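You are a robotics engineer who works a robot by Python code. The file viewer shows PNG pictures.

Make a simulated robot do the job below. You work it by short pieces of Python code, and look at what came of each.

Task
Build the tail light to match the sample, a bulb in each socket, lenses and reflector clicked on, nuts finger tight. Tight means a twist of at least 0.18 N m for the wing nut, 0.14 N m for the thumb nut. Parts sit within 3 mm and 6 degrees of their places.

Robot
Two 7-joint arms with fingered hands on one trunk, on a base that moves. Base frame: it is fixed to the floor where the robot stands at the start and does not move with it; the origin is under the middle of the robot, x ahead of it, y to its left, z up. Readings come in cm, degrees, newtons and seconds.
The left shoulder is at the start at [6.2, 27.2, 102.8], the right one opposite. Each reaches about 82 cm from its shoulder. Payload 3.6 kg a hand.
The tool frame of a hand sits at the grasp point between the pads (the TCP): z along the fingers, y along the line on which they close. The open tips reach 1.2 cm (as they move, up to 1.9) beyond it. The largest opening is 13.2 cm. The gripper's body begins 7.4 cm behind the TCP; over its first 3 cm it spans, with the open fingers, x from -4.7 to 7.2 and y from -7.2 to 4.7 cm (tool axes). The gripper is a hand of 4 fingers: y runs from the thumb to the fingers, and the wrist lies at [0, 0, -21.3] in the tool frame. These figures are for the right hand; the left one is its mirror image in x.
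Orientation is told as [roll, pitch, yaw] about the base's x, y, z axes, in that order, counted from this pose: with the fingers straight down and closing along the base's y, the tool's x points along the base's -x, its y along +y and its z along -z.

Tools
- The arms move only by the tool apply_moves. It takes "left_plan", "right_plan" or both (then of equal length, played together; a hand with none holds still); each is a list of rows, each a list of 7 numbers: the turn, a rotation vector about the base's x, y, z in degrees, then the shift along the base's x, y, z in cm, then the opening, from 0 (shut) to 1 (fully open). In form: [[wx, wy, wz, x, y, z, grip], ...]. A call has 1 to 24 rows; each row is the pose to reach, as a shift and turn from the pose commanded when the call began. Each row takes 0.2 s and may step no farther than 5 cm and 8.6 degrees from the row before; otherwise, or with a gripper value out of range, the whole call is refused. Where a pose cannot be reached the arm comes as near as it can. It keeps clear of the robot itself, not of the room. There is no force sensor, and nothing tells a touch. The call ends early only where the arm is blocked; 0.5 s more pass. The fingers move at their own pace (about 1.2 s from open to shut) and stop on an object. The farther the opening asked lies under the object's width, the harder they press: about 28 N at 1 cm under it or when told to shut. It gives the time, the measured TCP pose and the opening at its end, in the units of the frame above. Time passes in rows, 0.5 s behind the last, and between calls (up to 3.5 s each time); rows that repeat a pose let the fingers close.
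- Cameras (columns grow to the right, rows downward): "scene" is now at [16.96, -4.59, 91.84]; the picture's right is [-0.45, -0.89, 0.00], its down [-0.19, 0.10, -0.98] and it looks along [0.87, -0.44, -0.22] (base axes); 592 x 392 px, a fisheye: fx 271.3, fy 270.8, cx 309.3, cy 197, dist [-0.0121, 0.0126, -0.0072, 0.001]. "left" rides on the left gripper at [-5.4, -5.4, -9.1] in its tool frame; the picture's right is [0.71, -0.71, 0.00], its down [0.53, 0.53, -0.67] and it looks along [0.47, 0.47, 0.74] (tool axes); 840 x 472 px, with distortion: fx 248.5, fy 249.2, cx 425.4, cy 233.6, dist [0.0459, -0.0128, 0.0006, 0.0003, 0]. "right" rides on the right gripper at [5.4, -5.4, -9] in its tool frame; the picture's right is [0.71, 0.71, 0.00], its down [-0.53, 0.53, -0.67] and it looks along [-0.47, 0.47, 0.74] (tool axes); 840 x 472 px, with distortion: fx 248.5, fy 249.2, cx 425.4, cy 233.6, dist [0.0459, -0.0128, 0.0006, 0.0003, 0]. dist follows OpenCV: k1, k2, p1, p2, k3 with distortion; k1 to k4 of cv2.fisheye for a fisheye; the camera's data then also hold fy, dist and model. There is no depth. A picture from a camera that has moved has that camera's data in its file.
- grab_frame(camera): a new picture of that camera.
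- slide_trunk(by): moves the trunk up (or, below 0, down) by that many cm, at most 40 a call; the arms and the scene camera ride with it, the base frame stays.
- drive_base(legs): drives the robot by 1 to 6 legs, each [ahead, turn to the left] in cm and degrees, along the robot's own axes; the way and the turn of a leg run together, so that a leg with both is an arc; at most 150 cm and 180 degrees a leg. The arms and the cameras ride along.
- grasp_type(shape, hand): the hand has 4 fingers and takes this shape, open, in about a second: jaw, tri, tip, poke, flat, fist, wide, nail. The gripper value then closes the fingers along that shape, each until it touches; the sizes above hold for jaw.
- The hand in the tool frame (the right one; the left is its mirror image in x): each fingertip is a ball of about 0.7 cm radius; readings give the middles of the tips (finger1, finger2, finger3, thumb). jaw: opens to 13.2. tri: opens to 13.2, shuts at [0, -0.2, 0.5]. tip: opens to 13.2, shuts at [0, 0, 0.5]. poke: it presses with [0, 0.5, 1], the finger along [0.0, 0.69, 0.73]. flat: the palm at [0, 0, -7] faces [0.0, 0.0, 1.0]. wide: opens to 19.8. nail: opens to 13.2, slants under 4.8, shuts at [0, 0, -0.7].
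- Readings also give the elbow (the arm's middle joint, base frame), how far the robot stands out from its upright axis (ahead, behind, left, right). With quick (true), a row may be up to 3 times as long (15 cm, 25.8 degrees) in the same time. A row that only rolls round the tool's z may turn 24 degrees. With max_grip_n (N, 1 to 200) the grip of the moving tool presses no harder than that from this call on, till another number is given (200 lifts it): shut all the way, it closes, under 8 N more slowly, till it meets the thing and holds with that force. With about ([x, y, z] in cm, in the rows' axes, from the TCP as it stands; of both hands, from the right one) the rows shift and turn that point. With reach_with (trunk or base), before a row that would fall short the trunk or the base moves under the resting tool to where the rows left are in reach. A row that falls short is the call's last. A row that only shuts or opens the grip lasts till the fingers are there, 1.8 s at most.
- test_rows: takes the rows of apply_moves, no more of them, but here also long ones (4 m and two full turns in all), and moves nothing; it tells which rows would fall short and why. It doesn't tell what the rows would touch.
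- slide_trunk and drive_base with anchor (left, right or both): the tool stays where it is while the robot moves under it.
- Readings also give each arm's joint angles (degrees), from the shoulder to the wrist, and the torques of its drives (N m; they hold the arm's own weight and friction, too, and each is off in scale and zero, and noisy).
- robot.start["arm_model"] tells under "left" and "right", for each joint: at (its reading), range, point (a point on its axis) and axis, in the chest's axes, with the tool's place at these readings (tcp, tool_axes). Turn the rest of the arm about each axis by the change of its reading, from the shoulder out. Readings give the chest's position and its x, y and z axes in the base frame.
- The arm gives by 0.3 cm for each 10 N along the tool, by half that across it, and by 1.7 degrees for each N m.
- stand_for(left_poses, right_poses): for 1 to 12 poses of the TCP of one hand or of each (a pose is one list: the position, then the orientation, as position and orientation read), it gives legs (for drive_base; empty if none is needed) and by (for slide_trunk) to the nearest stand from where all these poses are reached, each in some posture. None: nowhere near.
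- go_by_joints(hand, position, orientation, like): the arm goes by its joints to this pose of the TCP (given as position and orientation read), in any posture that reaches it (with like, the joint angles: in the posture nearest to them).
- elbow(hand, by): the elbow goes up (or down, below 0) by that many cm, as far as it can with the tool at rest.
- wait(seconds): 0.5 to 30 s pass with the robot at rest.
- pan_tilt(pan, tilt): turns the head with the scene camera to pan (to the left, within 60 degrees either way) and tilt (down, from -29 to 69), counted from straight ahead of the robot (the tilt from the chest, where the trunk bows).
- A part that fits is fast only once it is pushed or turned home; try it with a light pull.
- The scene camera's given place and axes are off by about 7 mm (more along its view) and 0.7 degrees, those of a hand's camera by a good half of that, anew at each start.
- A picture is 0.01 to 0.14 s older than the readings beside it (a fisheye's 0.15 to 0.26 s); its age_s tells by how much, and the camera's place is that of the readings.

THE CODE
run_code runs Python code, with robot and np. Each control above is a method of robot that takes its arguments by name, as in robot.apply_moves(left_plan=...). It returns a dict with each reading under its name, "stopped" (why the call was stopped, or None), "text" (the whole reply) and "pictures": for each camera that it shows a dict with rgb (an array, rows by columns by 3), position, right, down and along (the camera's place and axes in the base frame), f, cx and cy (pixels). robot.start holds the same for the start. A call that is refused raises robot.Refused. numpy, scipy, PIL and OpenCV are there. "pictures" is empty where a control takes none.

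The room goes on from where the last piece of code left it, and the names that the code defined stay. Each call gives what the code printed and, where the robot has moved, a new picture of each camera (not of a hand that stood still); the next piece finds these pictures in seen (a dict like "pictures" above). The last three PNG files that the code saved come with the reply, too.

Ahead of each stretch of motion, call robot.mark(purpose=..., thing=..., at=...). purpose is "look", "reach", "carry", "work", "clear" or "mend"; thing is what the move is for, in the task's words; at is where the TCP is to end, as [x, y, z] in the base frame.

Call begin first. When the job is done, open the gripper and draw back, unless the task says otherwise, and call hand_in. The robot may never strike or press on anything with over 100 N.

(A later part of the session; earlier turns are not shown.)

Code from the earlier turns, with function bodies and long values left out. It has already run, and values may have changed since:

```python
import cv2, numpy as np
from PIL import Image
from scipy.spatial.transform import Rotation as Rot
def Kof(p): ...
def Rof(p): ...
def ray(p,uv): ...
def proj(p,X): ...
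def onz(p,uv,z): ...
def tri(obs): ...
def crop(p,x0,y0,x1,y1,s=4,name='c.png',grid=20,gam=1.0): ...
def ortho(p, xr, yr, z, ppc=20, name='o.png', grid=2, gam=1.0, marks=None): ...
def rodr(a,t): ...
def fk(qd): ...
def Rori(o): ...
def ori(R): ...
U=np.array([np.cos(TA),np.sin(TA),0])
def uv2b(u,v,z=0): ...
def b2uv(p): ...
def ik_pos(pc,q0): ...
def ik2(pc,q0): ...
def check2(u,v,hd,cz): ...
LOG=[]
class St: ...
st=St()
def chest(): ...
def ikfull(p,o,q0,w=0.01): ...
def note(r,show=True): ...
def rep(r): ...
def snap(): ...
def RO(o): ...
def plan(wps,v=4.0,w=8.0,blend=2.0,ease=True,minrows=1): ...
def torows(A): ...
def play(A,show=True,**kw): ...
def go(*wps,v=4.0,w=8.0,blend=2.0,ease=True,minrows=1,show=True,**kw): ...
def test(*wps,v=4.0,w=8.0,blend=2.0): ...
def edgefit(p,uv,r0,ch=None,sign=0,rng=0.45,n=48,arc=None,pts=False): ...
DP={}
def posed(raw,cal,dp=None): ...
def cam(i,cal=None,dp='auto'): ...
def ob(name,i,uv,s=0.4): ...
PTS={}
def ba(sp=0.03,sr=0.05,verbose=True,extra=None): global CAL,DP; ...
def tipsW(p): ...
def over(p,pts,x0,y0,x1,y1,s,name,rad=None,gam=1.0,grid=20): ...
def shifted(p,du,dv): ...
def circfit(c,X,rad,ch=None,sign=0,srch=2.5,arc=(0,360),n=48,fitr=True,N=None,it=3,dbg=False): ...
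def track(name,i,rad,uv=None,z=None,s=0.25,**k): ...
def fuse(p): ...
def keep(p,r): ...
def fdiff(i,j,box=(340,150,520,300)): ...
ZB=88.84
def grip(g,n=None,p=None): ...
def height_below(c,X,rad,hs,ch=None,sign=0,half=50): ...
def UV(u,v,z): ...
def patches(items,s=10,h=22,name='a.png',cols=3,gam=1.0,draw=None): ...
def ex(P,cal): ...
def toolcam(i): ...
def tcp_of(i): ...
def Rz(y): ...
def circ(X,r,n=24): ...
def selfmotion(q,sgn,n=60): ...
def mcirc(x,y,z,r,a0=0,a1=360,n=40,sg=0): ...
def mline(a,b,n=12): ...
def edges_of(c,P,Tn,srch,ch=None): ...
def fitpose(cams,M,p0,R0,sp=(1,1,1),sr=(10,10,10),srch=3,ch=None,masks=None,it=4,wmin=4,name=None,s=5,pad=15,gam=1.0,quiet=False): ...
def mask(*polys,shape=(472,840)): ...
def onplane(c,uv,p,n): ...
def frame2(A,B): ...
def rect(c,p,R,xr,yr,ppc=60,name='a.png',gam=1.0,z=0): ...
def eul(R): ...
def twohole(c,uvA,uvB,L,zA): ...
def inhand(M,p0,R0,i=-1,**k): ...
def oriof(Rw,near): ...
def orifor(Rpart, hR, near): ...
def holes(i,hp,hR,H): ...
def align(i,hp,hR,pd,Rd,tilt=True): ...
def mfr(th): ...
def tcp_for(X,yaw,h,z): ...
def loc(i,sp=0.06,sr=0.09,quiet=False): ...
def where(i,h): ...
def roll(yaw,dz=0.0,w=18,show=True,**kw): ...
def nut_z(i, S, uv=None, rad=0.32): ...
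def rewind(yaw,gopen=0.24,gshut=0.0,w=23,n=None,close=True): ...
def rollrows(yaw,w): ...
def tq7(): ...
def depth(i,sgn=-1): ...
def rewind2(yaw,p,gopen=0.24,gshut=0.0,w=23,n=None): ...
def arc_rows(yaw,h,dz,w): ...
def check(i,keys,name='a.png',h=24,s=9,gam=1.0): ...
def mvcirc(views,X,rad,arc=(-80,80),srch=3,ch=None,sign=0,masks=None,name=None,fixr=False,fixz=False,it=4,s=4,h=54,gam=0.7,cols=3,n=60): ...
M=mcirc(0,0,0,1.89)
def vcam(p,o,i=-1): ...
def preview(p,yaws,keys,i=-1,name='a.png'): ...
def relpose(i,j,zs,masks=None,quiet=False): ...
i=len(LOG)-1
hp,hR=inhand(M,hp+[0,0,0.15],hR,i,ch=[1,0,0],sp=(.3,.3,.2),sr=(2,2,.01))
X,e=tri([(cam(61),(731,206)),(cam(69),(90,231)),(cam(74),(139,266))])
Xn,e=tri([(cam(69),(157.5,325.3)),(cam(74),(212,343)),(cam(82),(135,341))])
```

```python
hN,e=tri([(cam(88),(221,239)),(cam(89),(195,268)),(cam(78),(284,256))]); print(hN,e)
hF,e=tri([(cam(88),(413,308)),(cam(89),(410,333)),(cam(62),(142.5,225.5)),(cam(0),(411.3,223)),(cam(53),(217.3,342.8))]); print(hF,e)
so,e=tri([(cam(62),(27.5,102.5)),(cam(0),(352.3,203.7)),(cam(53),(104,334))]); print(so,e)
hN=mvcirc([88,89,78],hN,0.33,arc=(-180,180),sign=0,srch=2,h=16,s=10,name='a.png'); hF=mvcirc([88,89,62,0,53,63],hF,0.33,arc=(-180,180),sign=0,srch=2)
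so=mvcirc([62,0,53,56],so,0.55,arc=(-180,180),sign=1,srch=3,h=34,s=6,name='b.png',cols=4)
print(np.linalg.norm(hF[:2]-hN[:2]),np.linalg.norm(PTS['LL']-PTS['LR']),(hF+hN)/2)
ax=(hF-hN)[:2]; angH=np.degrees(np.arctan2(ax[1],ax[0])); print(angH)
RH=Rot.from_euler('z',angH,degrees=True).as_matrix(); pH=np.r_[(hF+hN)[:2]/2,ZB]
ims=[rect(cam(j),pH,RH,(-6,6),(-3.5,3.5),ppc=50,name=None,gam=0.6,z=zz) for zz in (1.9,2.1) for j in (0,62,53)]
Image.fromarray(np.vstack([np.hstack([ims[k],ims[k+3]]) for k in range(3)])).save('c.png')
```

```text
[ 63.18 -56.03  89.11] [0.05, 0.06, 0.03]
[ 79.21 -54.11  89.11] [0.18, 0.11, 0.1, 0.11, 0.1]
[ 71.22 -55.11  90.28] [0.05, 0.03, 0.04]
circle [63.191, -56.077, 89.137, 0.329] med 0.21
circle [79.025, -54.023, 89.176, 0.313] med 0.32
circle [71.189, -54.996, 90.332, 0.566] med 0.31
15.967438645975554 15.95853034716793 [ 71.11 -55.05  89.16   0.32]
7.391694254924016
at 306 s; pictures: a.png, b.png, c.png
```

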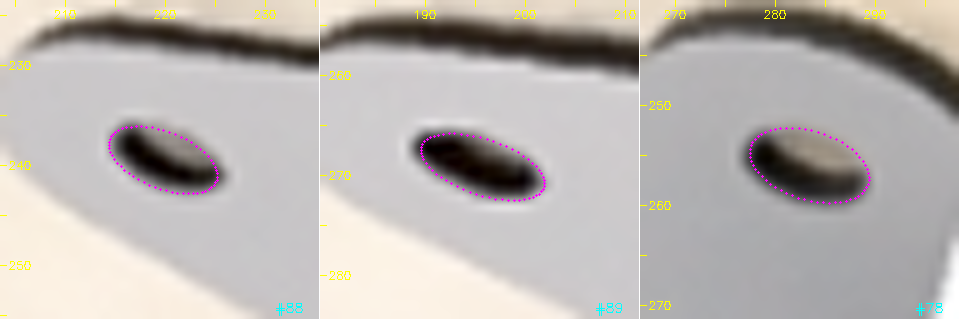

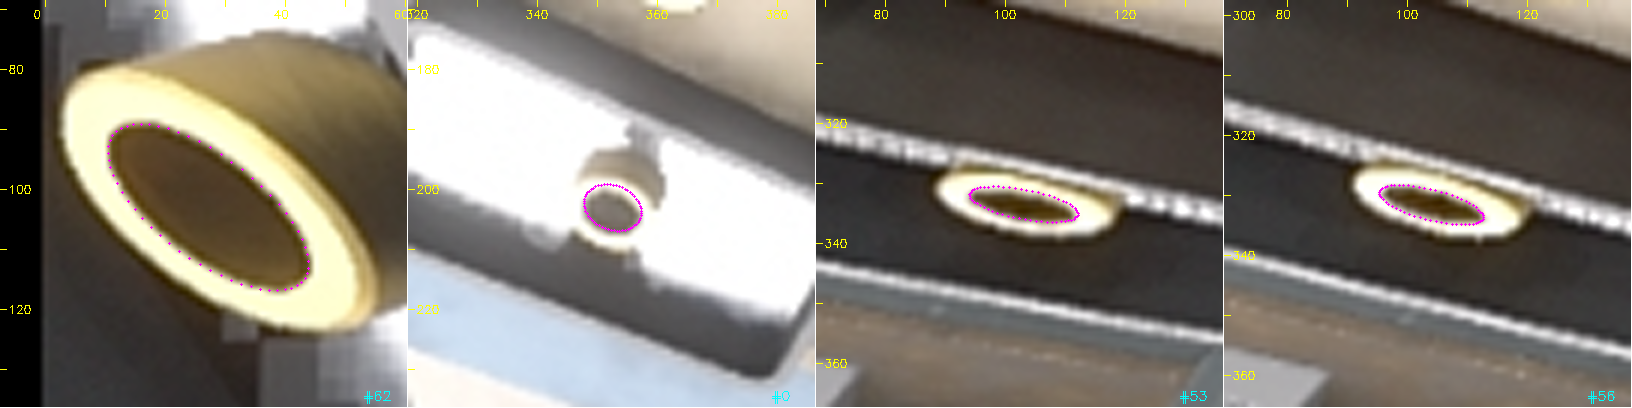

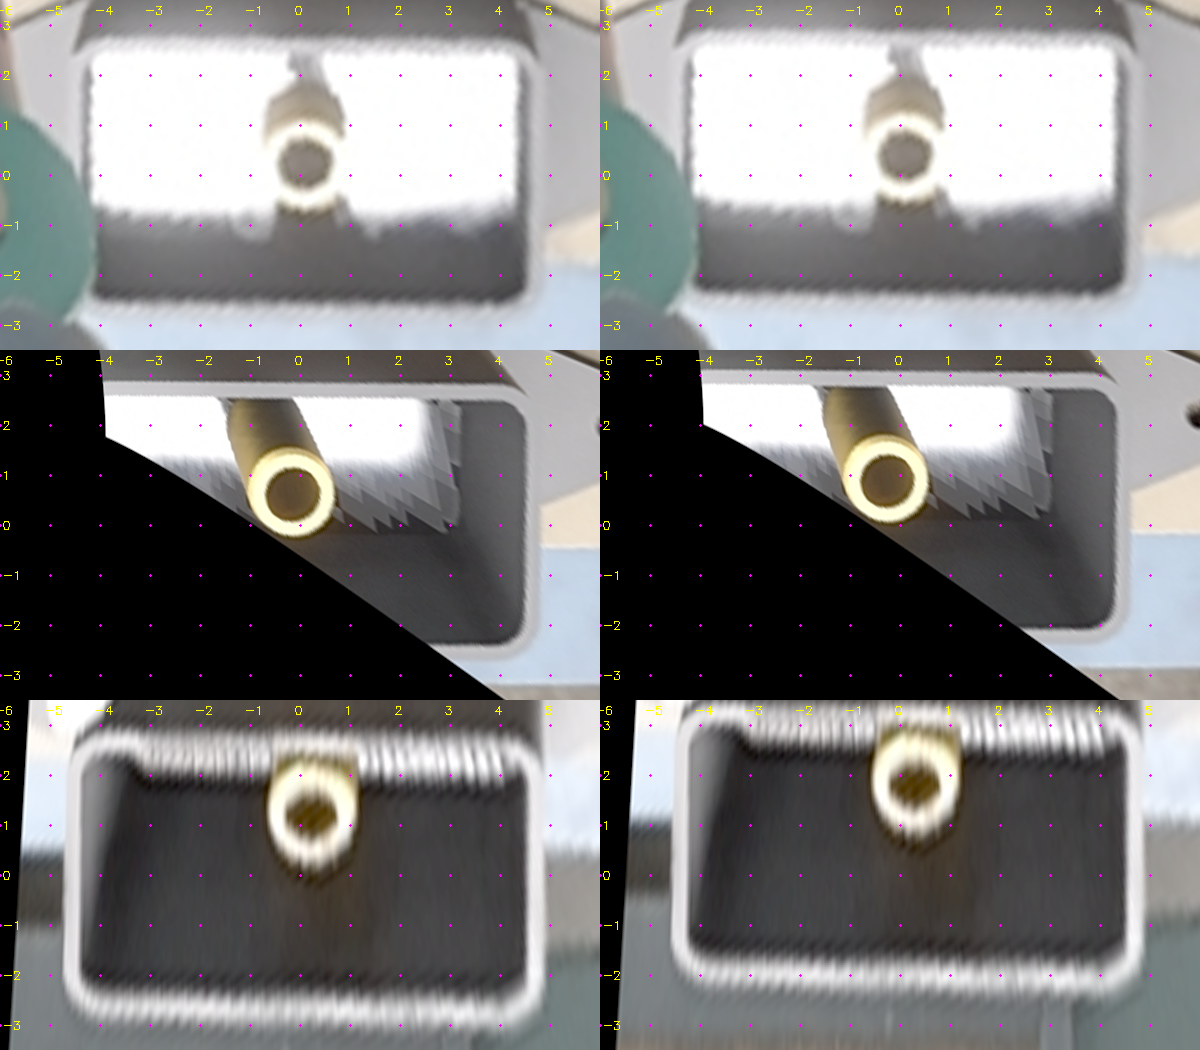

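```python
for j in (63,62,88,61):
    print(j,LOG[j]['open'])
patches([(63,(520,208)),(62,(545,198)),(88,(562,190)),(88,(307,187)),(0,(583,184)),(0,(284,184))],h=50,s=4,name='a.png')
for j,uv in ((63,(514,208)),(62,(538,194)),(88,(560,190)),(0,(575,185))):
    print(j,[onplane(toolcam(j),uv,[-w,0,0],np.array([1.,0,0]))[0].round(2) for w in (0.8,1.0)])
for j,uv in ((63,(351,208)),(62,(330,198)),(88,(309,188)),(0,(285,185))):
    print(j,[onplane(toolcam(j),uv,[0,-w,0],np.array([0,1.,0]))[0].round(2) for w in (0.8,1.0)])
# wall foot line
for j,uvs in ((69,[(685,20),(692,170),(705,330)]),(74,[(705,20),(745,170),(780,300)]),(76,[(40,299),(250,306),(600,320),(810,323)]),(86,[(580,262),(830,160)]),(90,[(640,305),(835,105)])):
    for z in (88.2,):
        print(j,[b2uv(X).round(1).tolist() for X in onz(cam(j),uvs,z)])
Image.fromarray(np.vstack([np.hstack([LOG[69]['rgb'],LOG[76]['rgb']]),np.hstack([LOG[86]['rgb'],LOG[64]['rgb']])])).save('b.png')
```

```text
63 1.76
62 3.63
88 5.65
61 7.3
63 [array([-0.8 , -4.28, -3.4 ]), array([-1.  , -4.33, -3.64])]
62 [array([-0.8 , -5.02, -3.46]), array([-1.  , -5.04, -3.7 ])]
88 [array([-0.8 , -5.51, -3.81]), array([-1.  , -5.51, -4.04])]
0 [array([-0.8 , -5.84, -3.95]), array([-1.  , -5.82, -4.17])]
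63 [array([-4.24, -0.8 , -3.37]), array([-4.31, -1.  , -3.63])]
62 [array([-4.89, -0.8 , -3.54]), array([-4.93, -1.  , -3.79])]
88 [array([-5.47, -0.8 , -3.68]), array([-5.49, -1.  , -3.93])]
0 [array([-5.94, -0.8 , -4.1 ]), array([-5.94, -1.  , -4.33])]
Traceback (most recent call last):
  File "code156", line 11, in <module>
    print(j,[b2uv(X).round(1).tolist() for X in onz(cam(j),uvs,z)])
             ~~~~^^^
  File "code9", line 22, in b2uv
    def b2uv(p): p=np.array(p,float); return np.array([p@U,p@V,p[2]])
                                                           ~^~
ValueError: matmul: Input operand 1 has a mismatch in its core dimension 0, with gufunc signature (n?,k),(k,m?)->(n?,m?) (size 16 is different from 3)
at 306 s; pictures: a.png
```

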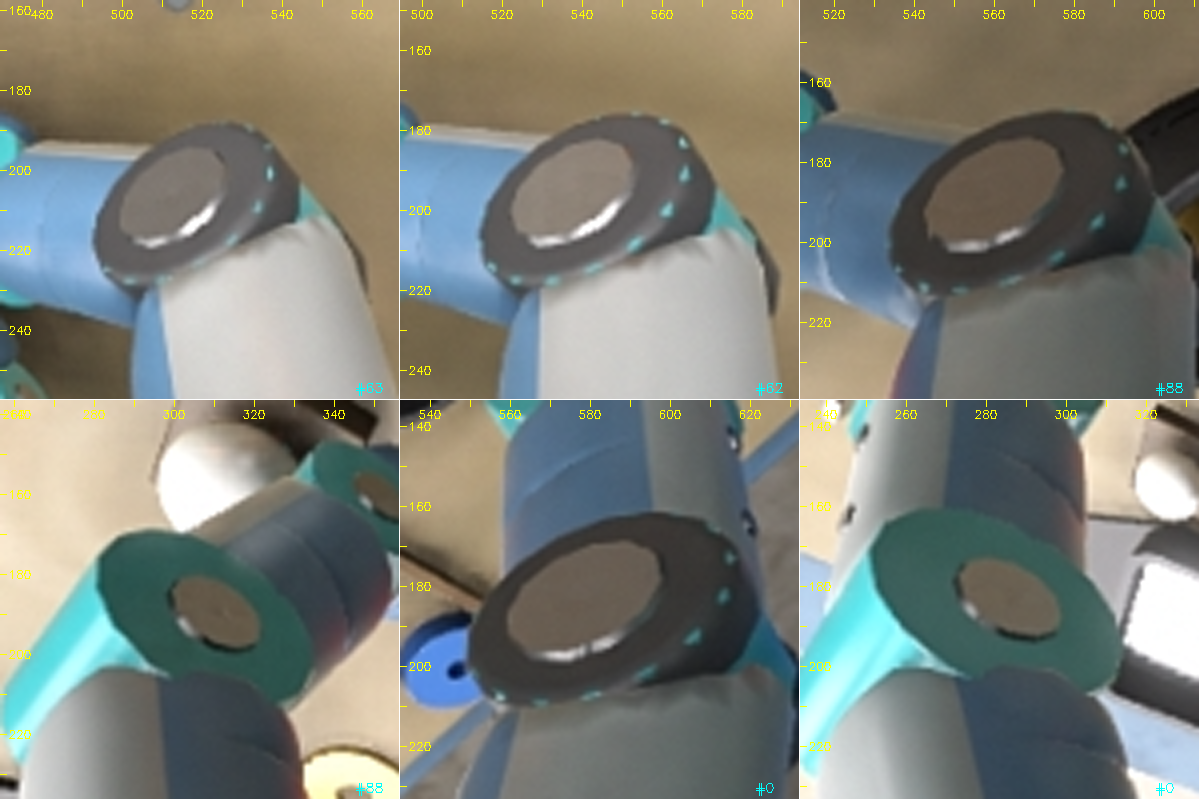

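```python
print(U); V=np.array([-U[1],U[0],0.0]); print(b2uv(PTS['LL']), UV(89.92,7.79,93.24))
for j,uvs in ((69,[(685,20),(692,170),(705,330)]),(74,[(705,20),(745,170),(780,300)]),(76,[(40,299),(250,306),(600,320),(810,323)]),(86,[(580,262),(830,160)]),(90,[(640,305),(835,105)])):
    print(j,[b2uv(X).round(1).tolist() for X in onz(cam(j),uvs,88.2)])
Image.fromarray(np.vstack([np.hstack([LOG[69]['rgb'],LOG[76]['rgb']]),np.hstack([LOG[86]['rgb'],LOG[64]['rgb']])])).save('b.png')
```

```text
[0.99 0.13 0.  ]
[89.92  7.79 93.24] [88.07 19.77 93.24]
69 [[97.1, 5.1, 88.2], [97.0, -3.2, 88.2], [96.8, -26.4, 88.2]]
74 [[97.2, 2.4, 88.2], [97.1, -7.2, 88.2], [97.1, -26.1, 88.2]]
76 [[97.2, -28.1, 88.2], [97.7, -10.3, 88.2], [98.7, 23.8, 88.2], [98.0, 44.8, 88.2]]
86 [[97.3, -1.7, 88.2], [97.9, 11.5, 88.2]]
90 [[97.7, -14.6, 88.2], [97.5, 4.0, 88.2]]
at 306 s; pictures: b.png
```

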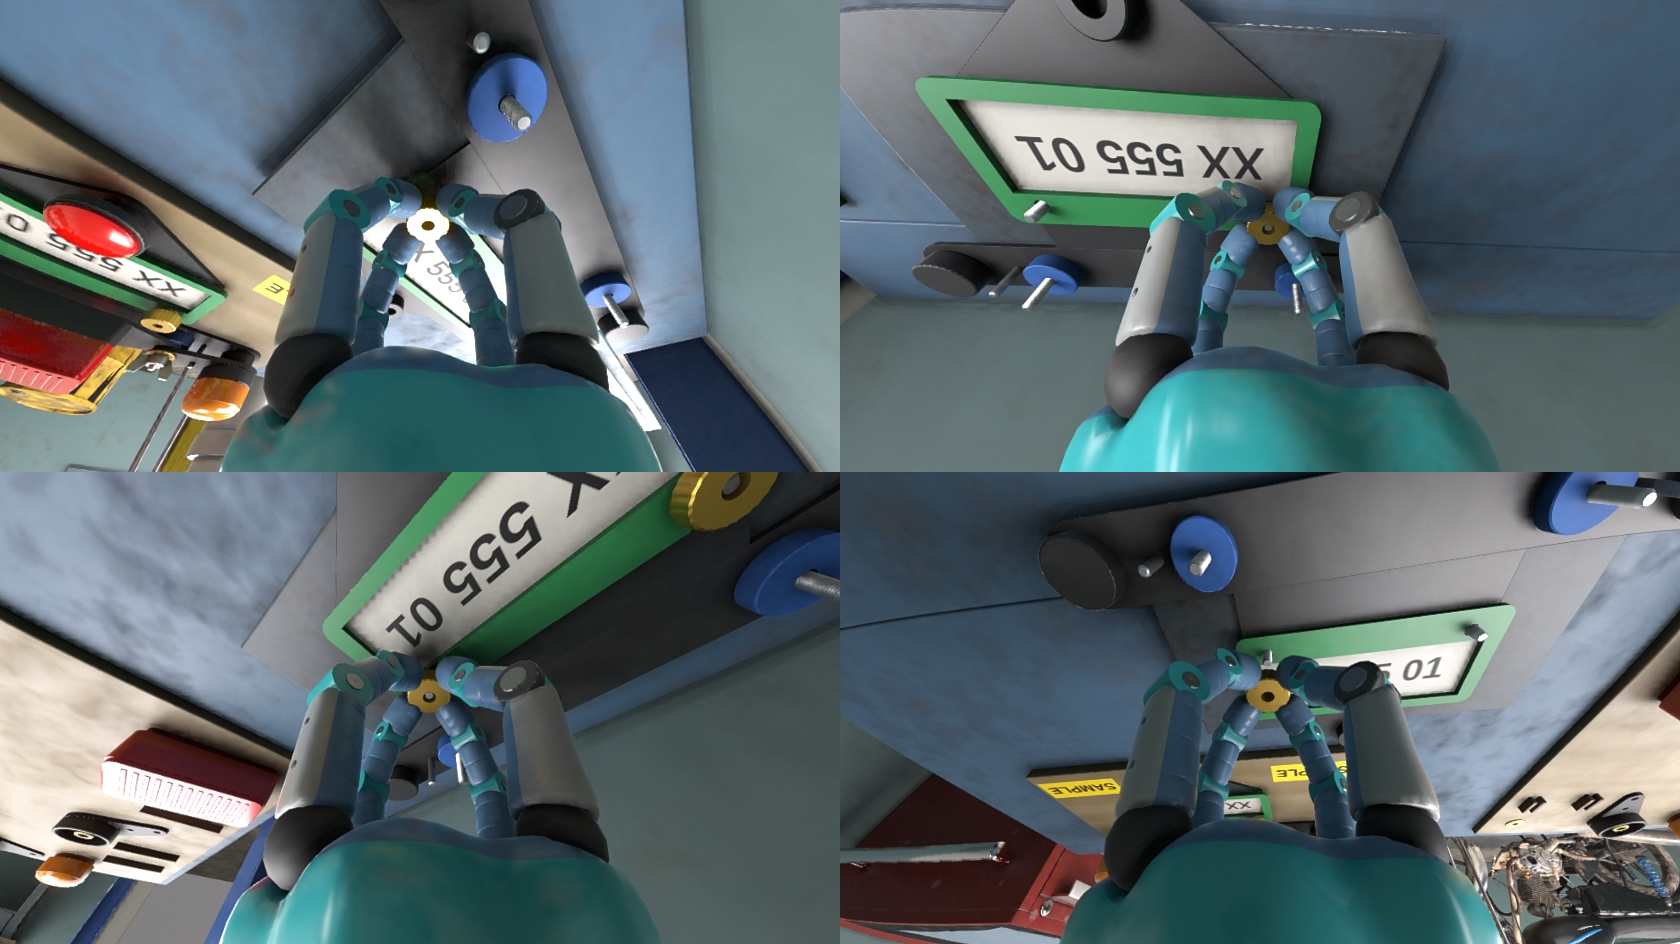

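```python
robot.mark(purpose='clear',thing='reflector',at=[75.55,10.0,95])
play([np.r_[st.p+[0,0,-0.2],st.o,0.0],np.r_[st.p+[0,0,-0.2],st.o,0.42]])
robot.mark(purpose='reach',thing='tail lamp housing',at=[73.08,-54.8,90.5])
W=[([75.58,10.05,95],143,0.42),([75.5,2,96.5],150,0.45),([73.5,-49,96],186,0.47),([73.03,-54.75,92.9],187.2,0.47)]
test(*W); go(*W)
snap(); i=len(LOG)-1
def rrect(a,b,r,z,n=10,inner=False):
    L=[mline((-a+r,b,z),(a-r,b,z),n),mline((-a+r,-b,z),(a-r,-b,z),n),mline((a,-b+r,z),(a,b-r,z),n//2+1),mline((-a,-b+r,z),(-a,b-r,z),n//2+1)]
    for sx,sy,a0 in ((1,1,0),(-1,1,90),(-1,-1,180),(1,-1,270)): L.append(mcirc(sx*(a-r),sy*(b-r),z,r,a0+11,a0+101,16))
    return np.vstack(L)
MH=np.vstack([rrect(4.75,2.75,0.6,1.9,14),rrect(4.5,2.5,0.4,1.9,14),mcirc(0,0,1.47,0.56,n=24),mcirc(7.98,0,0.3,0.33,n=24),mcirc(-7.98,0,0.3,0.33,n=24)])
pp,RR=fitpose(cam(i),MH,pH,RH,sp=(.3,.3,.05),sr=(.2,.2,2),srch=3,name='a.png',s=3,gam=0.6)
```

```text
t 307.6 pos [75.53, 10.08, 91.97] ori [0.0, -0.1, 142.6] open 5.62 | cmd [75.58 10.05 91.9 ] [  0.    0.  142.7] g 0.42 | q [-53.7, 13.8, 49.8, 114.1, 49.3, -88.1, -103.7] tq [-7.18, 6.28, 6.73, 4.45, -0.04, 0.06, -0.05] | img 95 
19 every row is in reach
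left fingertips at the last pose, as now bent (base frame): [[69.7, -55.1, 92.4], [73.5, -58.2, 92.4], [76.4, -54.3, 92.4], [72.6, -51.3, 92.4]]
t 313.4 pos [73.05, -54.71, 92.87] ori [0.0, -0.1, -172.9] open 6.27 | cmd [ 73.03 -54.75  92.9 ] [  0.    0.  187.2] g 0.47 | q [41.6, 29.7, -19.9, 55.5, 39.3, -90.4, -0.1] tq [11.32, 7.35, 5.08, 5.57, 0.09, -0.09, -0.05] | img 95 
img 96
fit p [71.157, -55.078, 88.89] dp [ 0.05 -0.03  0.05] drot [-0.   0.  -0.5] sd [0.   0.01 0.01 0.14 0.08 0.05] n 176 inl 0.78
at 313 s; pictures: scene, left, a.png
```

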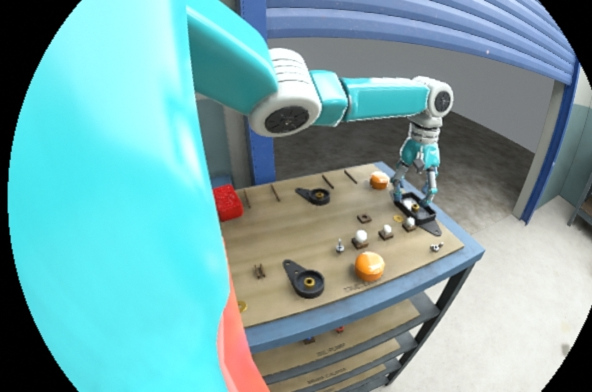

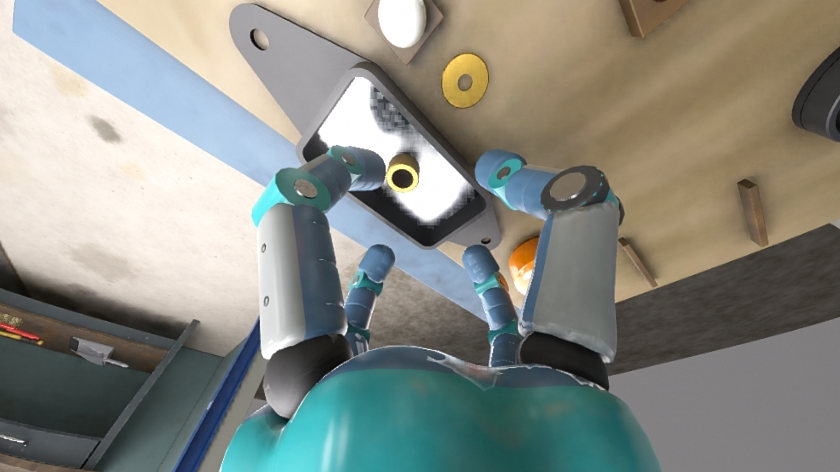

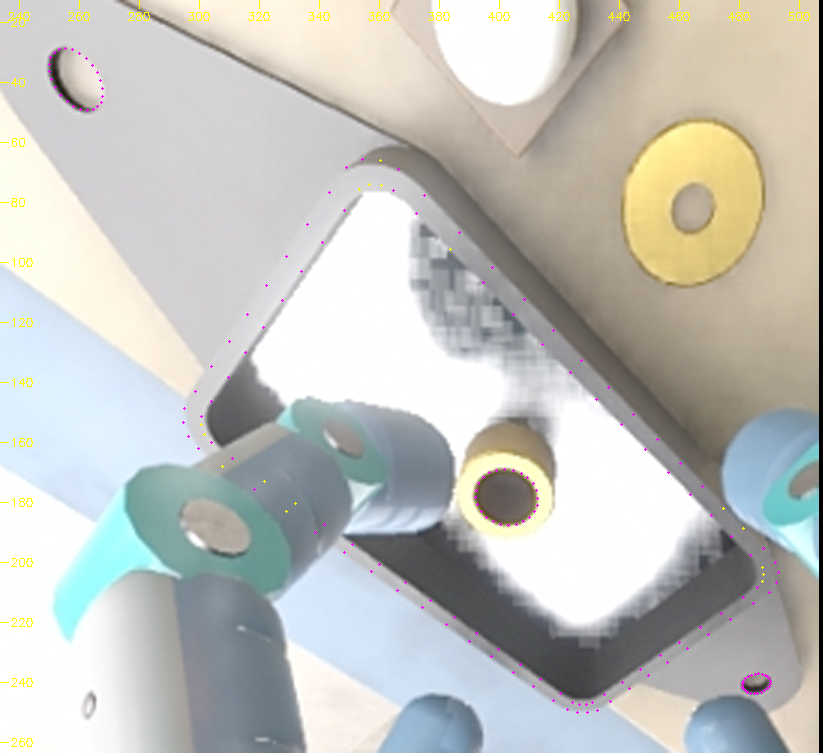

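```python
angH=6.9; pH=np.array([71.157,-55.078,ZB]); RH=Rot.from_euler('z',angH,degrees=True).as_matrix()
rect(cam(96),pH,RH,(-6,6),(-3.5,3.5),ppc=80,name='b.png',gam=0.6,z=1.9)
G=pH+RH@[1.92,0,1.66]; T_,_=tcp_of(96); print(G,T_)
go((np.r_[st.p[:2]+G[:2]-T_[:2],G[2]],187.0,0.47),v=0.8)
grip(0.0,12)
snap(); i=len(LOG)-1
T_,Rt=tcp_of(i)
MH=np.vstack([rrect(4.45,2.47,0.4,1.9,14),mcirc(0,0,1.47,0.56,n=24),mcirc(7.98,0,0.3,0.33,n=24),mcirc(-7.98,0,0.3,0.33,n=24)])
hp,hR=inhand(MH,Rt.T@(pH-T_),Rt.T@RH,i,name='a.png',s=3,gam=0.6,sp=(.3,.3,.1),sr=(1,1,2))
```

```text
[ 73.06 -54.85  90.5 ] [ 73.04 -54.73  92.88]
t 314.7 pos [73.0, -54.92, 90.46] ori [0.0, -0.2, -173.0] open 6.27 | cmd [ 73.05 -54.87  90.5 ] [  0.   0. 187.] g 0.47 | q [42.1, 28.0, -20.5, 50.1, 38.6, -86.2, -1.9] tq [12.03, 6.57, 4.32, 5.21, -0.04, 0.07, -0.01] | img 96 
t 316.0 pos [73.03, -54.91, 90.46] ori [0.0, -0.1, -172.9] open 5.22 | cmd [ 73.05 -54.87  90.5 ] [  0.   0. 187.] g 0.0 | q [42.1, 28.0, -20.5, 50.2, 38.6, -86.2, -1.9] tq [11.92, 6.27, 4.52, 5.25, 0.03, 0.02, -0.03] | img 96 
[[-3.14, -0.01, 0.46], [0.0, 3.16, 0.43], [3.21, 0.02, 0.53], [-0.05, -3.26, 0.47]]
img 97
fit p [-1.936, -0.03, 1.647] dp [-0.07  0.01 -0.01] drot [-0.7 -0.3  0.3] sd [0.   0.01 0.01 0.18 0.08 0.06] n 126 inl 0.73
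at 316 s; pictures: scene, left, b.png, a.png
```

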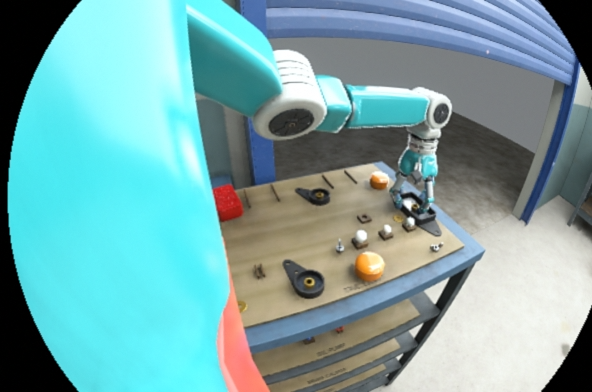

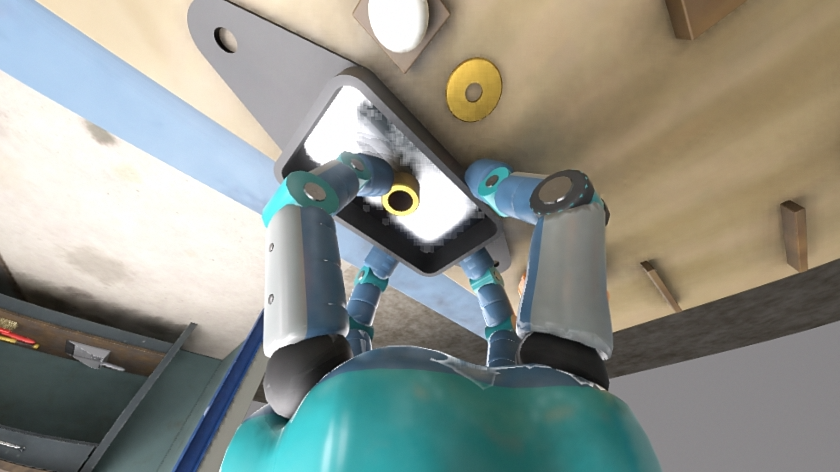

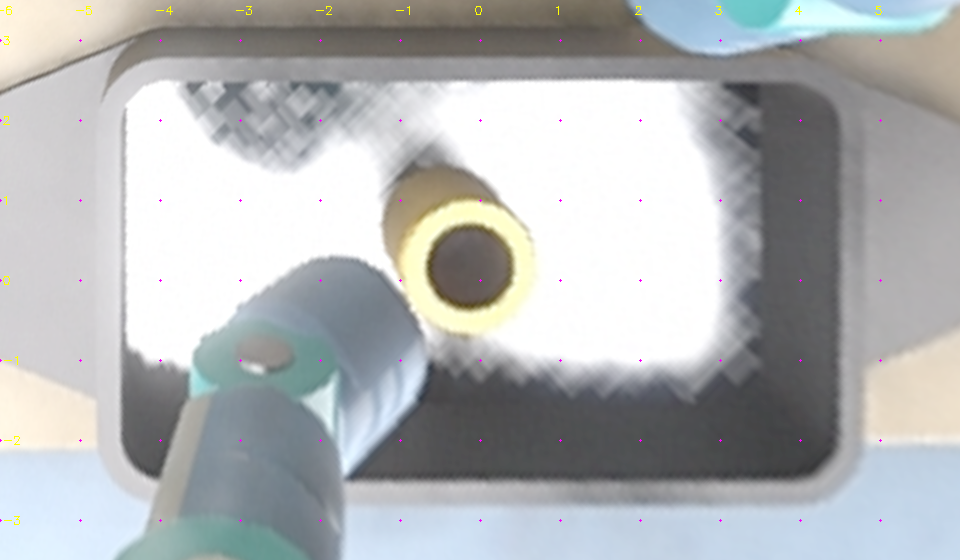

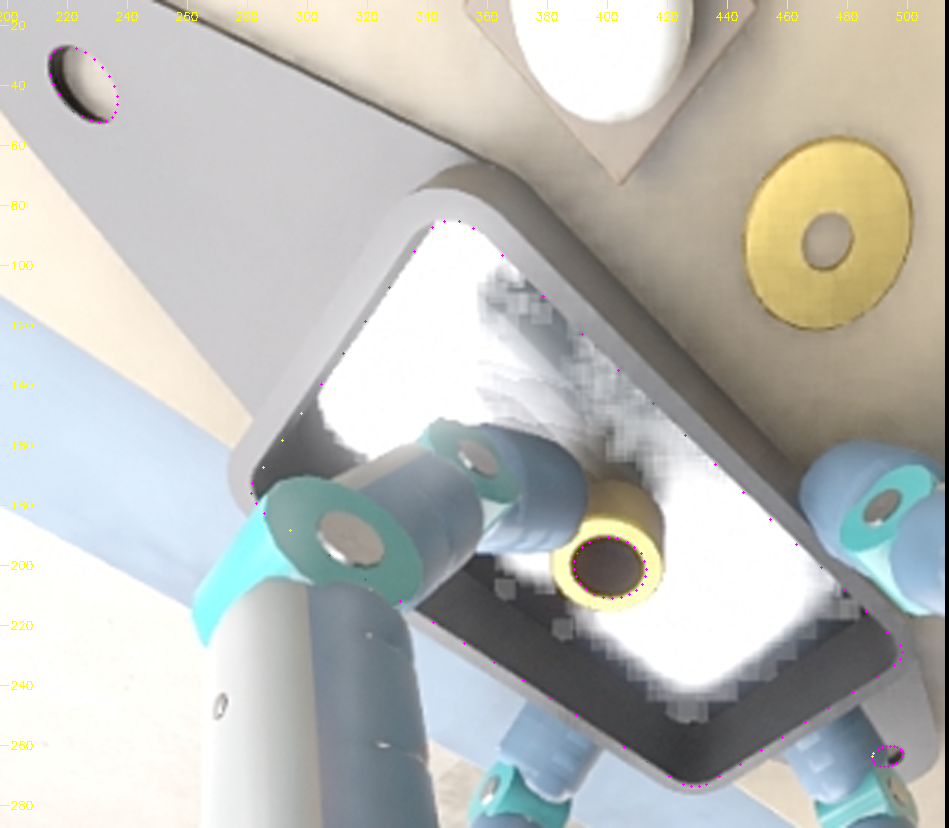

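```python
MH=np.vstack([rrect(4.48,2.5,0.42,1.9,14),mcirc(0,0,1.47,0.56,n=24),mcirc(7.98,0,0.3,0.33,n=24),mcirc(-7.98,0,0.3,0.33,n=24)])
mid=(PTS['LL']+PTS['LR'])/2; dL=PTS['LL']-PTS['LR']; angL=np.degrees(np.arctan2(dL[1],dL[0])); RL=Rot.from_euler('z',angL,degrees=True).as_matrix(); print(mid,angL)
yawL=187.0+angL-angH
P=tcp_for(mid,yawL,hp,95.5); print(P,yawL)
robot.mark(purpose='carry',thing='tail lamp housing',at=[88.9,13.8,92.8])
W=[([73.05,-54.87,95],187,0),([74,-48,97],198,0),([79,-22,97.5],245,0),([85,3,97.5],yawL,0),(P+[-0.5,-1.5,1.5],yawL,0),(P,yawL,0)]
test(*W); go(*W,v=3.6,blend=1.5)
snap(); i=len(LOG)-1
hp,hR=inhand(MH,hp,hR,i,name='b.png',s=3,gam=0.6,sp=(.3,.3,.1),sr=(1,1,2))
check(i,keys=(('LR',0.21),('LL',0.21),('nL',0.33),('nR',0.33),('pinR',0.15),('pinL',0.15),('padR',1.55),('padL',1.55)))
```

```text
[89.16 11.86 93.24] 97.89229665470367
[88.93 13.78 95.5 ] 277.9922966547037
20 every row is in reach
left fingertips at the last pose, as now bent (base frame): [[89.4, 10.7, 95.0], [92.1, 14.3, 95.0], [88.5, 17.0, 95.0], [85.8, 13.4, 95.0]]
t 321.2 pos [89.03, 13.87, 95.46] ori [0.0, 0.0, -82.2] open 5.22 | cmd [88.93 13.78 95.5 ] [  0.     0.   277.99] g 0.0 | q [-51.9, 38.9, 51.6, 86.0, 64.3, -83.6, 25.7] tq [-6.98, 9.43, 8.0, 3.5, -0.05, 0.03, 0.03] | img 97 
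img 98
fit p [-1.946, 0.036, 1.745] dp [-0.01  0.07  0.1 ] drot [-0.2 -0.6  0.4] sd [0.   0.01 0.01 0.28 0.09 0.08] n 113 inl 0.68
{'LR': [238.4, 36.0], 'LL': [491.6, 252.5], 'nL': [547.1, 167.8], 'pinL': [508.7, 260.3], 'padL': [528.6, 272.4]}
at 321 s; pictures: scene, left, b.png, a.png
```

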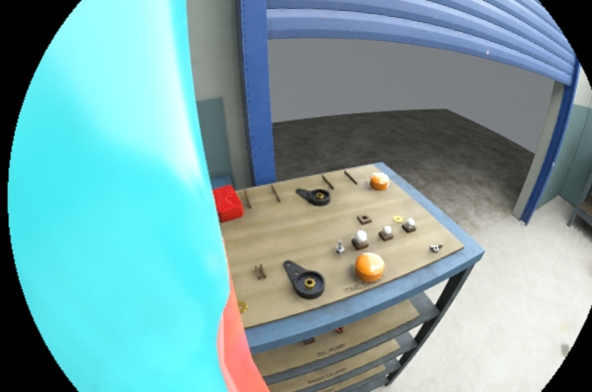

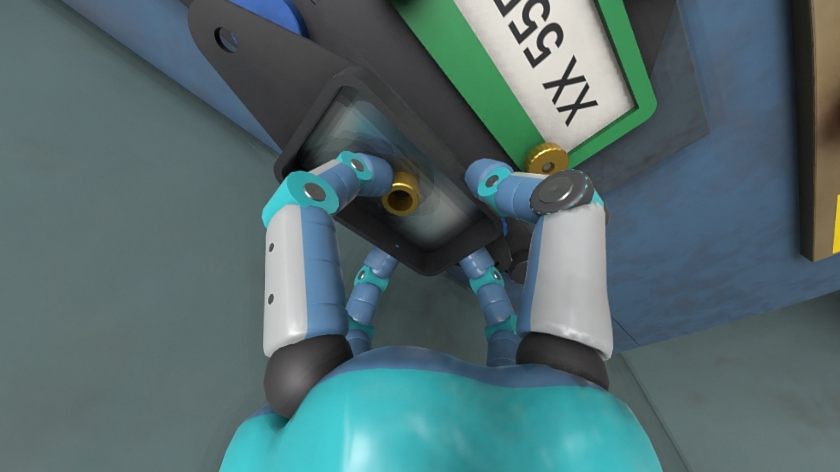

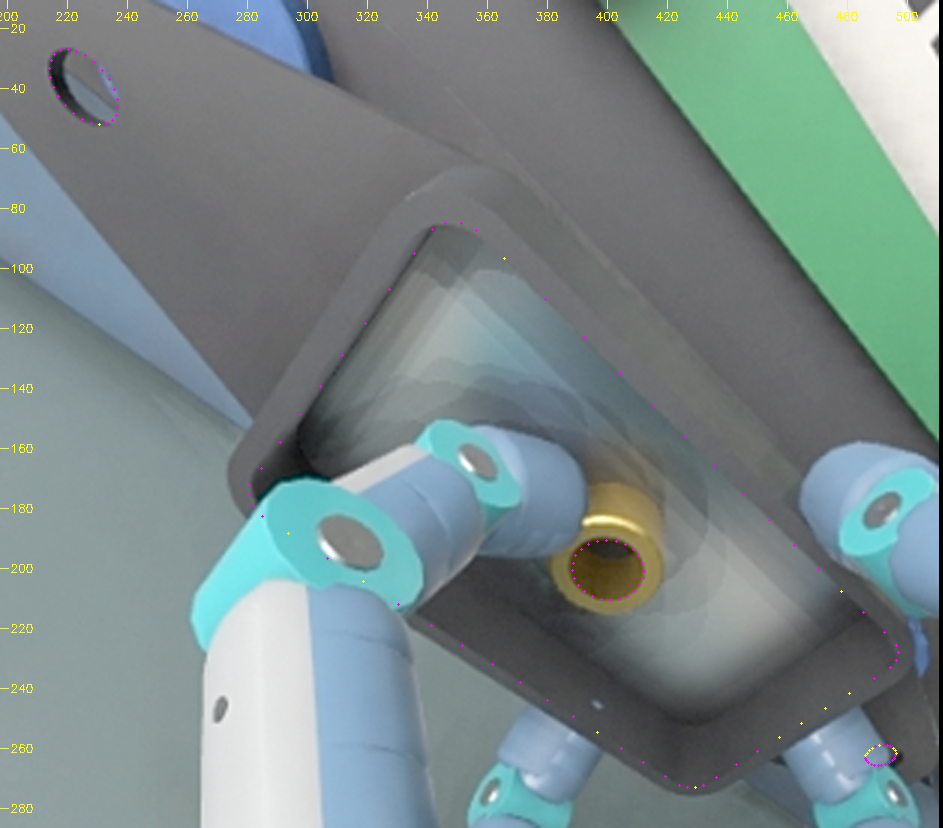

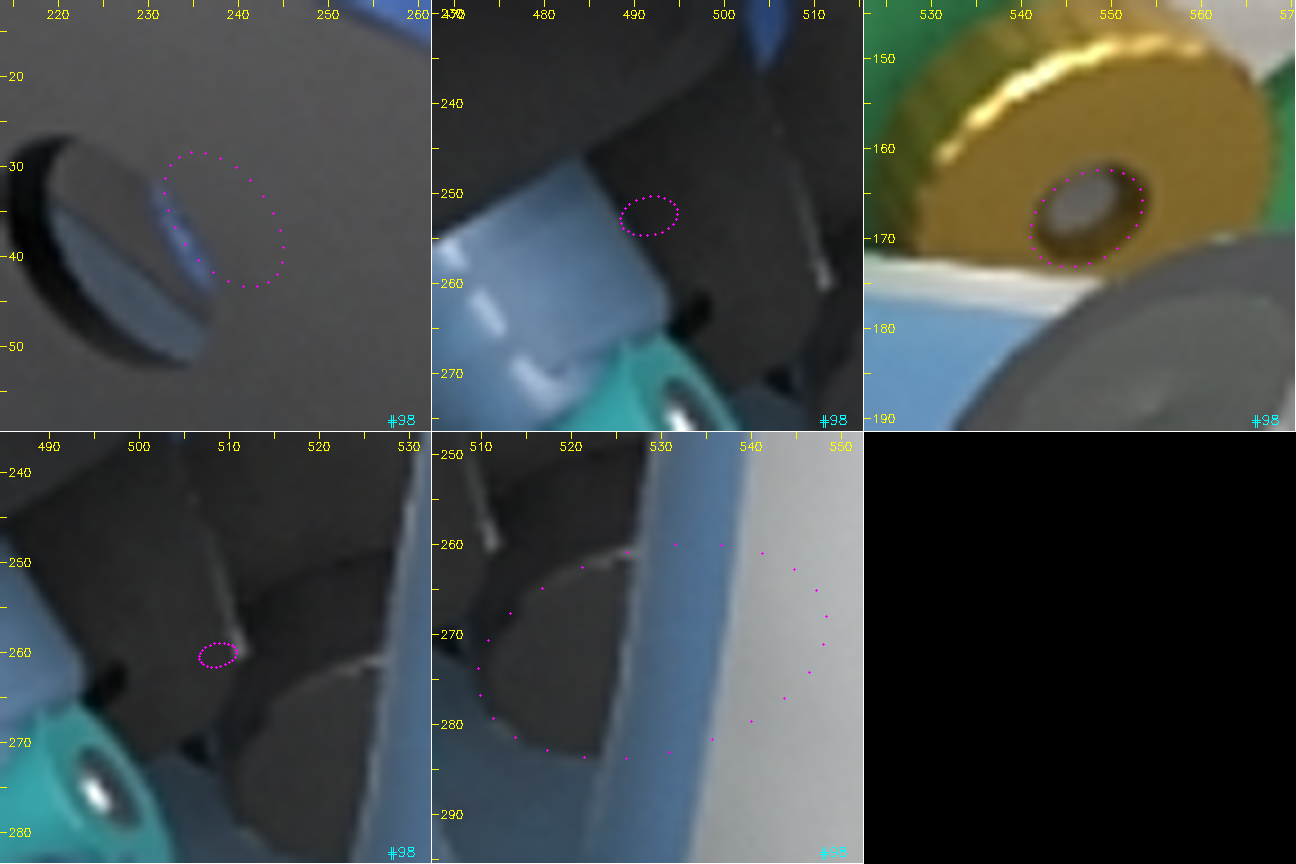

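```python
i=98
ob('SL',i,(547.1,166.2),0.3); PTS['nL'][2]=91.92; PTS['nR'][2]=91.92; loc(i)
T_,Rt=tcp_of(97)
mk=mask([(255,170),(345,150),(395,165),(395,195),(345,215),(345,360),(255,360)],[(455,252),(482,243),(494,264),(520,340),(480,340)])
hp,hR=inhand(MH,Rt.T@(pH-T_),Rt.T@RH,97,sp=(.3,.3,.05),sr=(.3,.3,2),masks=mk,srch=2.5)
HH=[[-7.98,0,0.3],[7.98,0,0.3]]
for j in (97,98):
    tc=toolcam(j); a_=mvcirc([tc],hp+hR@HH[0],0.33,arc=(-180,180),srch=2,fixz=True); a_=mvcirc([tc],hp+hR@[0,0,1.47],0.56,arc=(-180,180),srch=2,fixz=True,sign=1)
print(hp+hR@HH[0],hp+hR@[0,0,1.47])
print(holes(98,hp,hR,HH),PTS['LR'],PTS['LL'])
fdiff(97,98,box=(400,200,540,290))
```

```text
loc 98 [ 0.04  0.   -0.   -0.    0.02  0.01] res [0.] tcp [89.03 13.85 95.48]
fit p [-1.966, -0.04, 1.655] dp [-0.1  0.  -0. ] drot [-0.1  0.1  0. ] sd [0.   0.01 0.01 0.16 0.07 0.05] n 97 inl 0.81
circle [-9.934, -0.058, 1.387, 0.345] med 0.09
circle [-1.966, -0.028, 0.185, 0.579] med 0.09
circle [-9.938, -0.058, 1.387, 0.338] med 0.09
circle [-1.985, -0.031, 0.185, 0.582] med 0.00
[-9.95 -0.06  1.39] [-1.97 -0.04  0.19]
[[90.33  3.99 94.1 ]
 [88.2  19.81 94.15]] [90.26  3.96 93.25] [88.07 19.76 93.24]
at 321 s; pictures: d.png
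```

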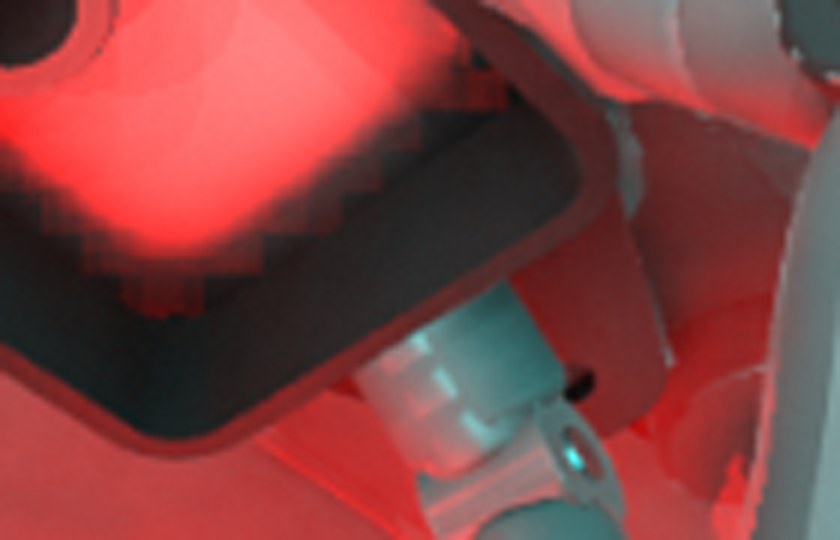

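```python
go((st.p+[-0.10,-0.045,-0.45],st.o[2]+0.2,0),v=0.25)
snap(); i=len(LOG)-1
track('SL',i,0.21,sign=-1,srch=3); loc(i)
print(holes(i,hp,hR,HH),PTS['LR'],PTS['LL'])
check(i,keys=(('LR',0.21),('LL',0.21),('SL',0.21)),gam=0.6)
```

```text
t 322.1 pos [88.84, 13.79, 95.05] ori [0.0, 0.0, -82.2] open 5.22 | cmd [88.83 13.74 95.05] [  0.     0.   278.19] g 0.0 | q [-51.6, 38.6, 51.2, 86.0, 63.9, -83.2, 25.8] tq [-6.69, 10.09, 8.46, 3.5, 0.04, -0.03, 0.0] | img 98 
img 99
SL 99 [543.86 173.23] [82.99 16.77 91.76] r 0.339 e 0.22
loc 99 [-0.12  0.04  0.04 -0.03 -0.05 -0.03] res [0.1] tcp [88.71 13.81 95.09]
[[90.01  3.95 93.7 ]
 [87.87 19.76 93.77]] [90.26  3.96 93.25] [88.07 19.76 93.24]
{'LR': [229.4, 43.9], 'LL': [489.2, 258.7], 'SL': [543.9, 173.2]}
at 322 s; pictures: scene, left, a.png
```

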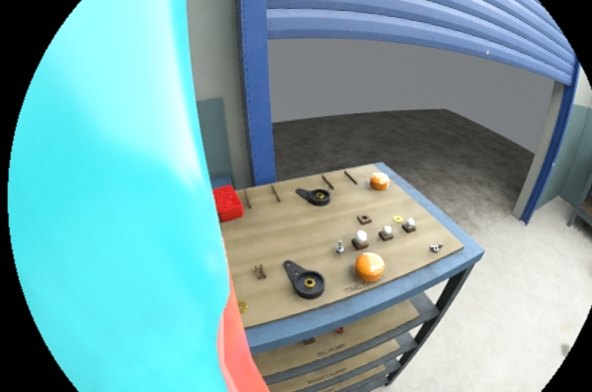

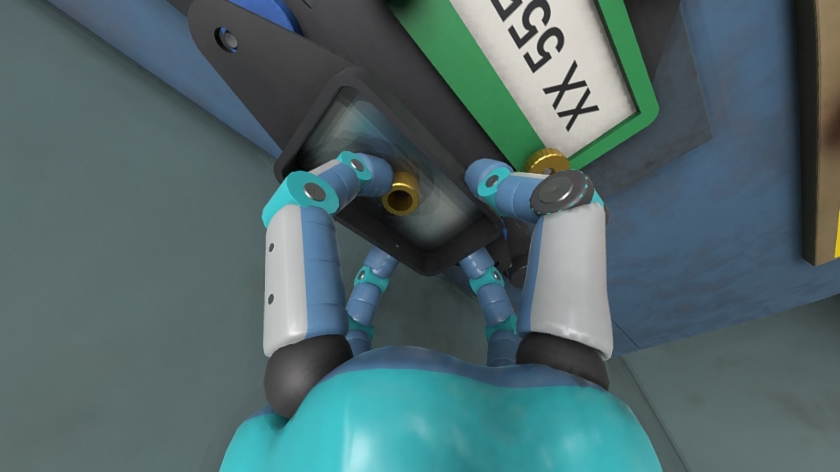

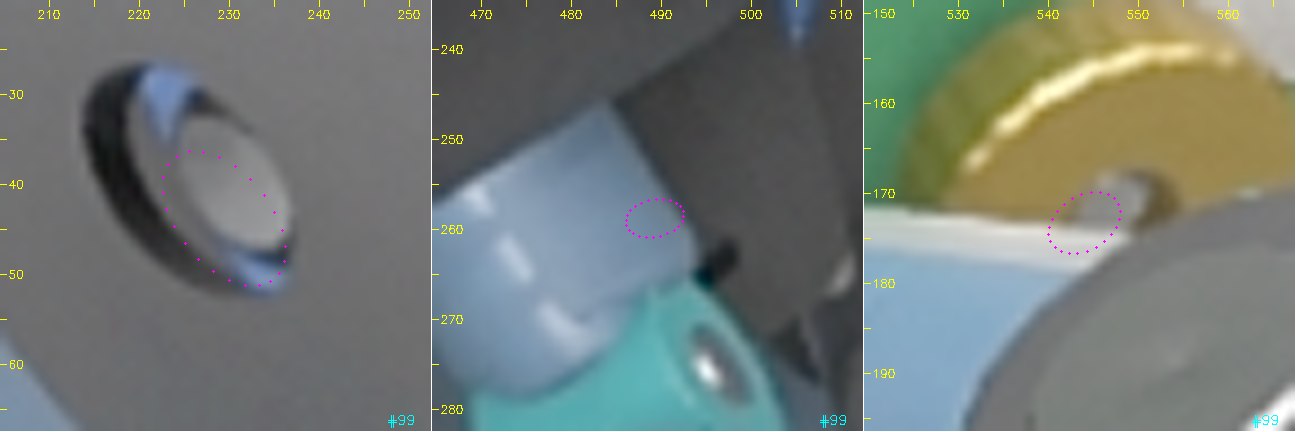

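```python
i=99
ob('SL',i,(547.3,171.4),0.6); ob('LR',i,(231.0,39.6),0.4); loc(i)
print(holes(i,hp,hR,HH),PTS['LR'],PTS['LL'])
tc=toolcam(i); print(proj(tc,hp+hR@[-7.98,0,0.3]),proj(tc,hp+hR@[-7.98,0,0.0]),proj(tc,hp+hR@[-7.98,0,-0.2]))
```

```text
loc 99 [ 0.05  0.06  0.01 -0.02  0.02 -0.01] res [0.1 0. ] tcp [88.89 13.83 95.07]
[[90.19  3.97 93.68]
 [88.05 19.78 93.74]] [90.26  3.96 93.25] [88.07 19.76 93.24]
[[225.06  39.53]] [[230.17  38.75]] [[233.44  38.26]]
at 322 s; pictures: none, as the robot has not moved
```

```python
go((st.p+[0.04,-0.015,-0.04],st.o[2]+0.13,0),(st.p+[0.04,-0.015,-0.62],st.o[2]+0.13,0),v=0.15,blend=0)
snap(); i=len(LOG)-1
check(i,keys=(('LR',0.21),('LL',0.21),('SL',0.21)),gam=0.6)
fdiff(99,i,box=(390,180,540,290))
```

```text
t 323.4 pos [88.88, 13.88, 94.49] ori [0.0, 0.0, -81.7] open 5.22 | cmd [88.87 13.72 94.43] [  0.     0.   278.32] g 0.0 | q [-51.1, 38.4, 50.7, 85.1, 63.5, -82.7, 25.8] tq [-6.27, 9.65, 8.13, 2.99, -0.05, 0.11, -0.01] | img 99 
img 100
{'LR': [219.3, 37.5], 'LL': [491.9, 264.3], 'SL': [550.1, 176.8]}
at 323 s; pictures: scene, left, a.png, d.png
```

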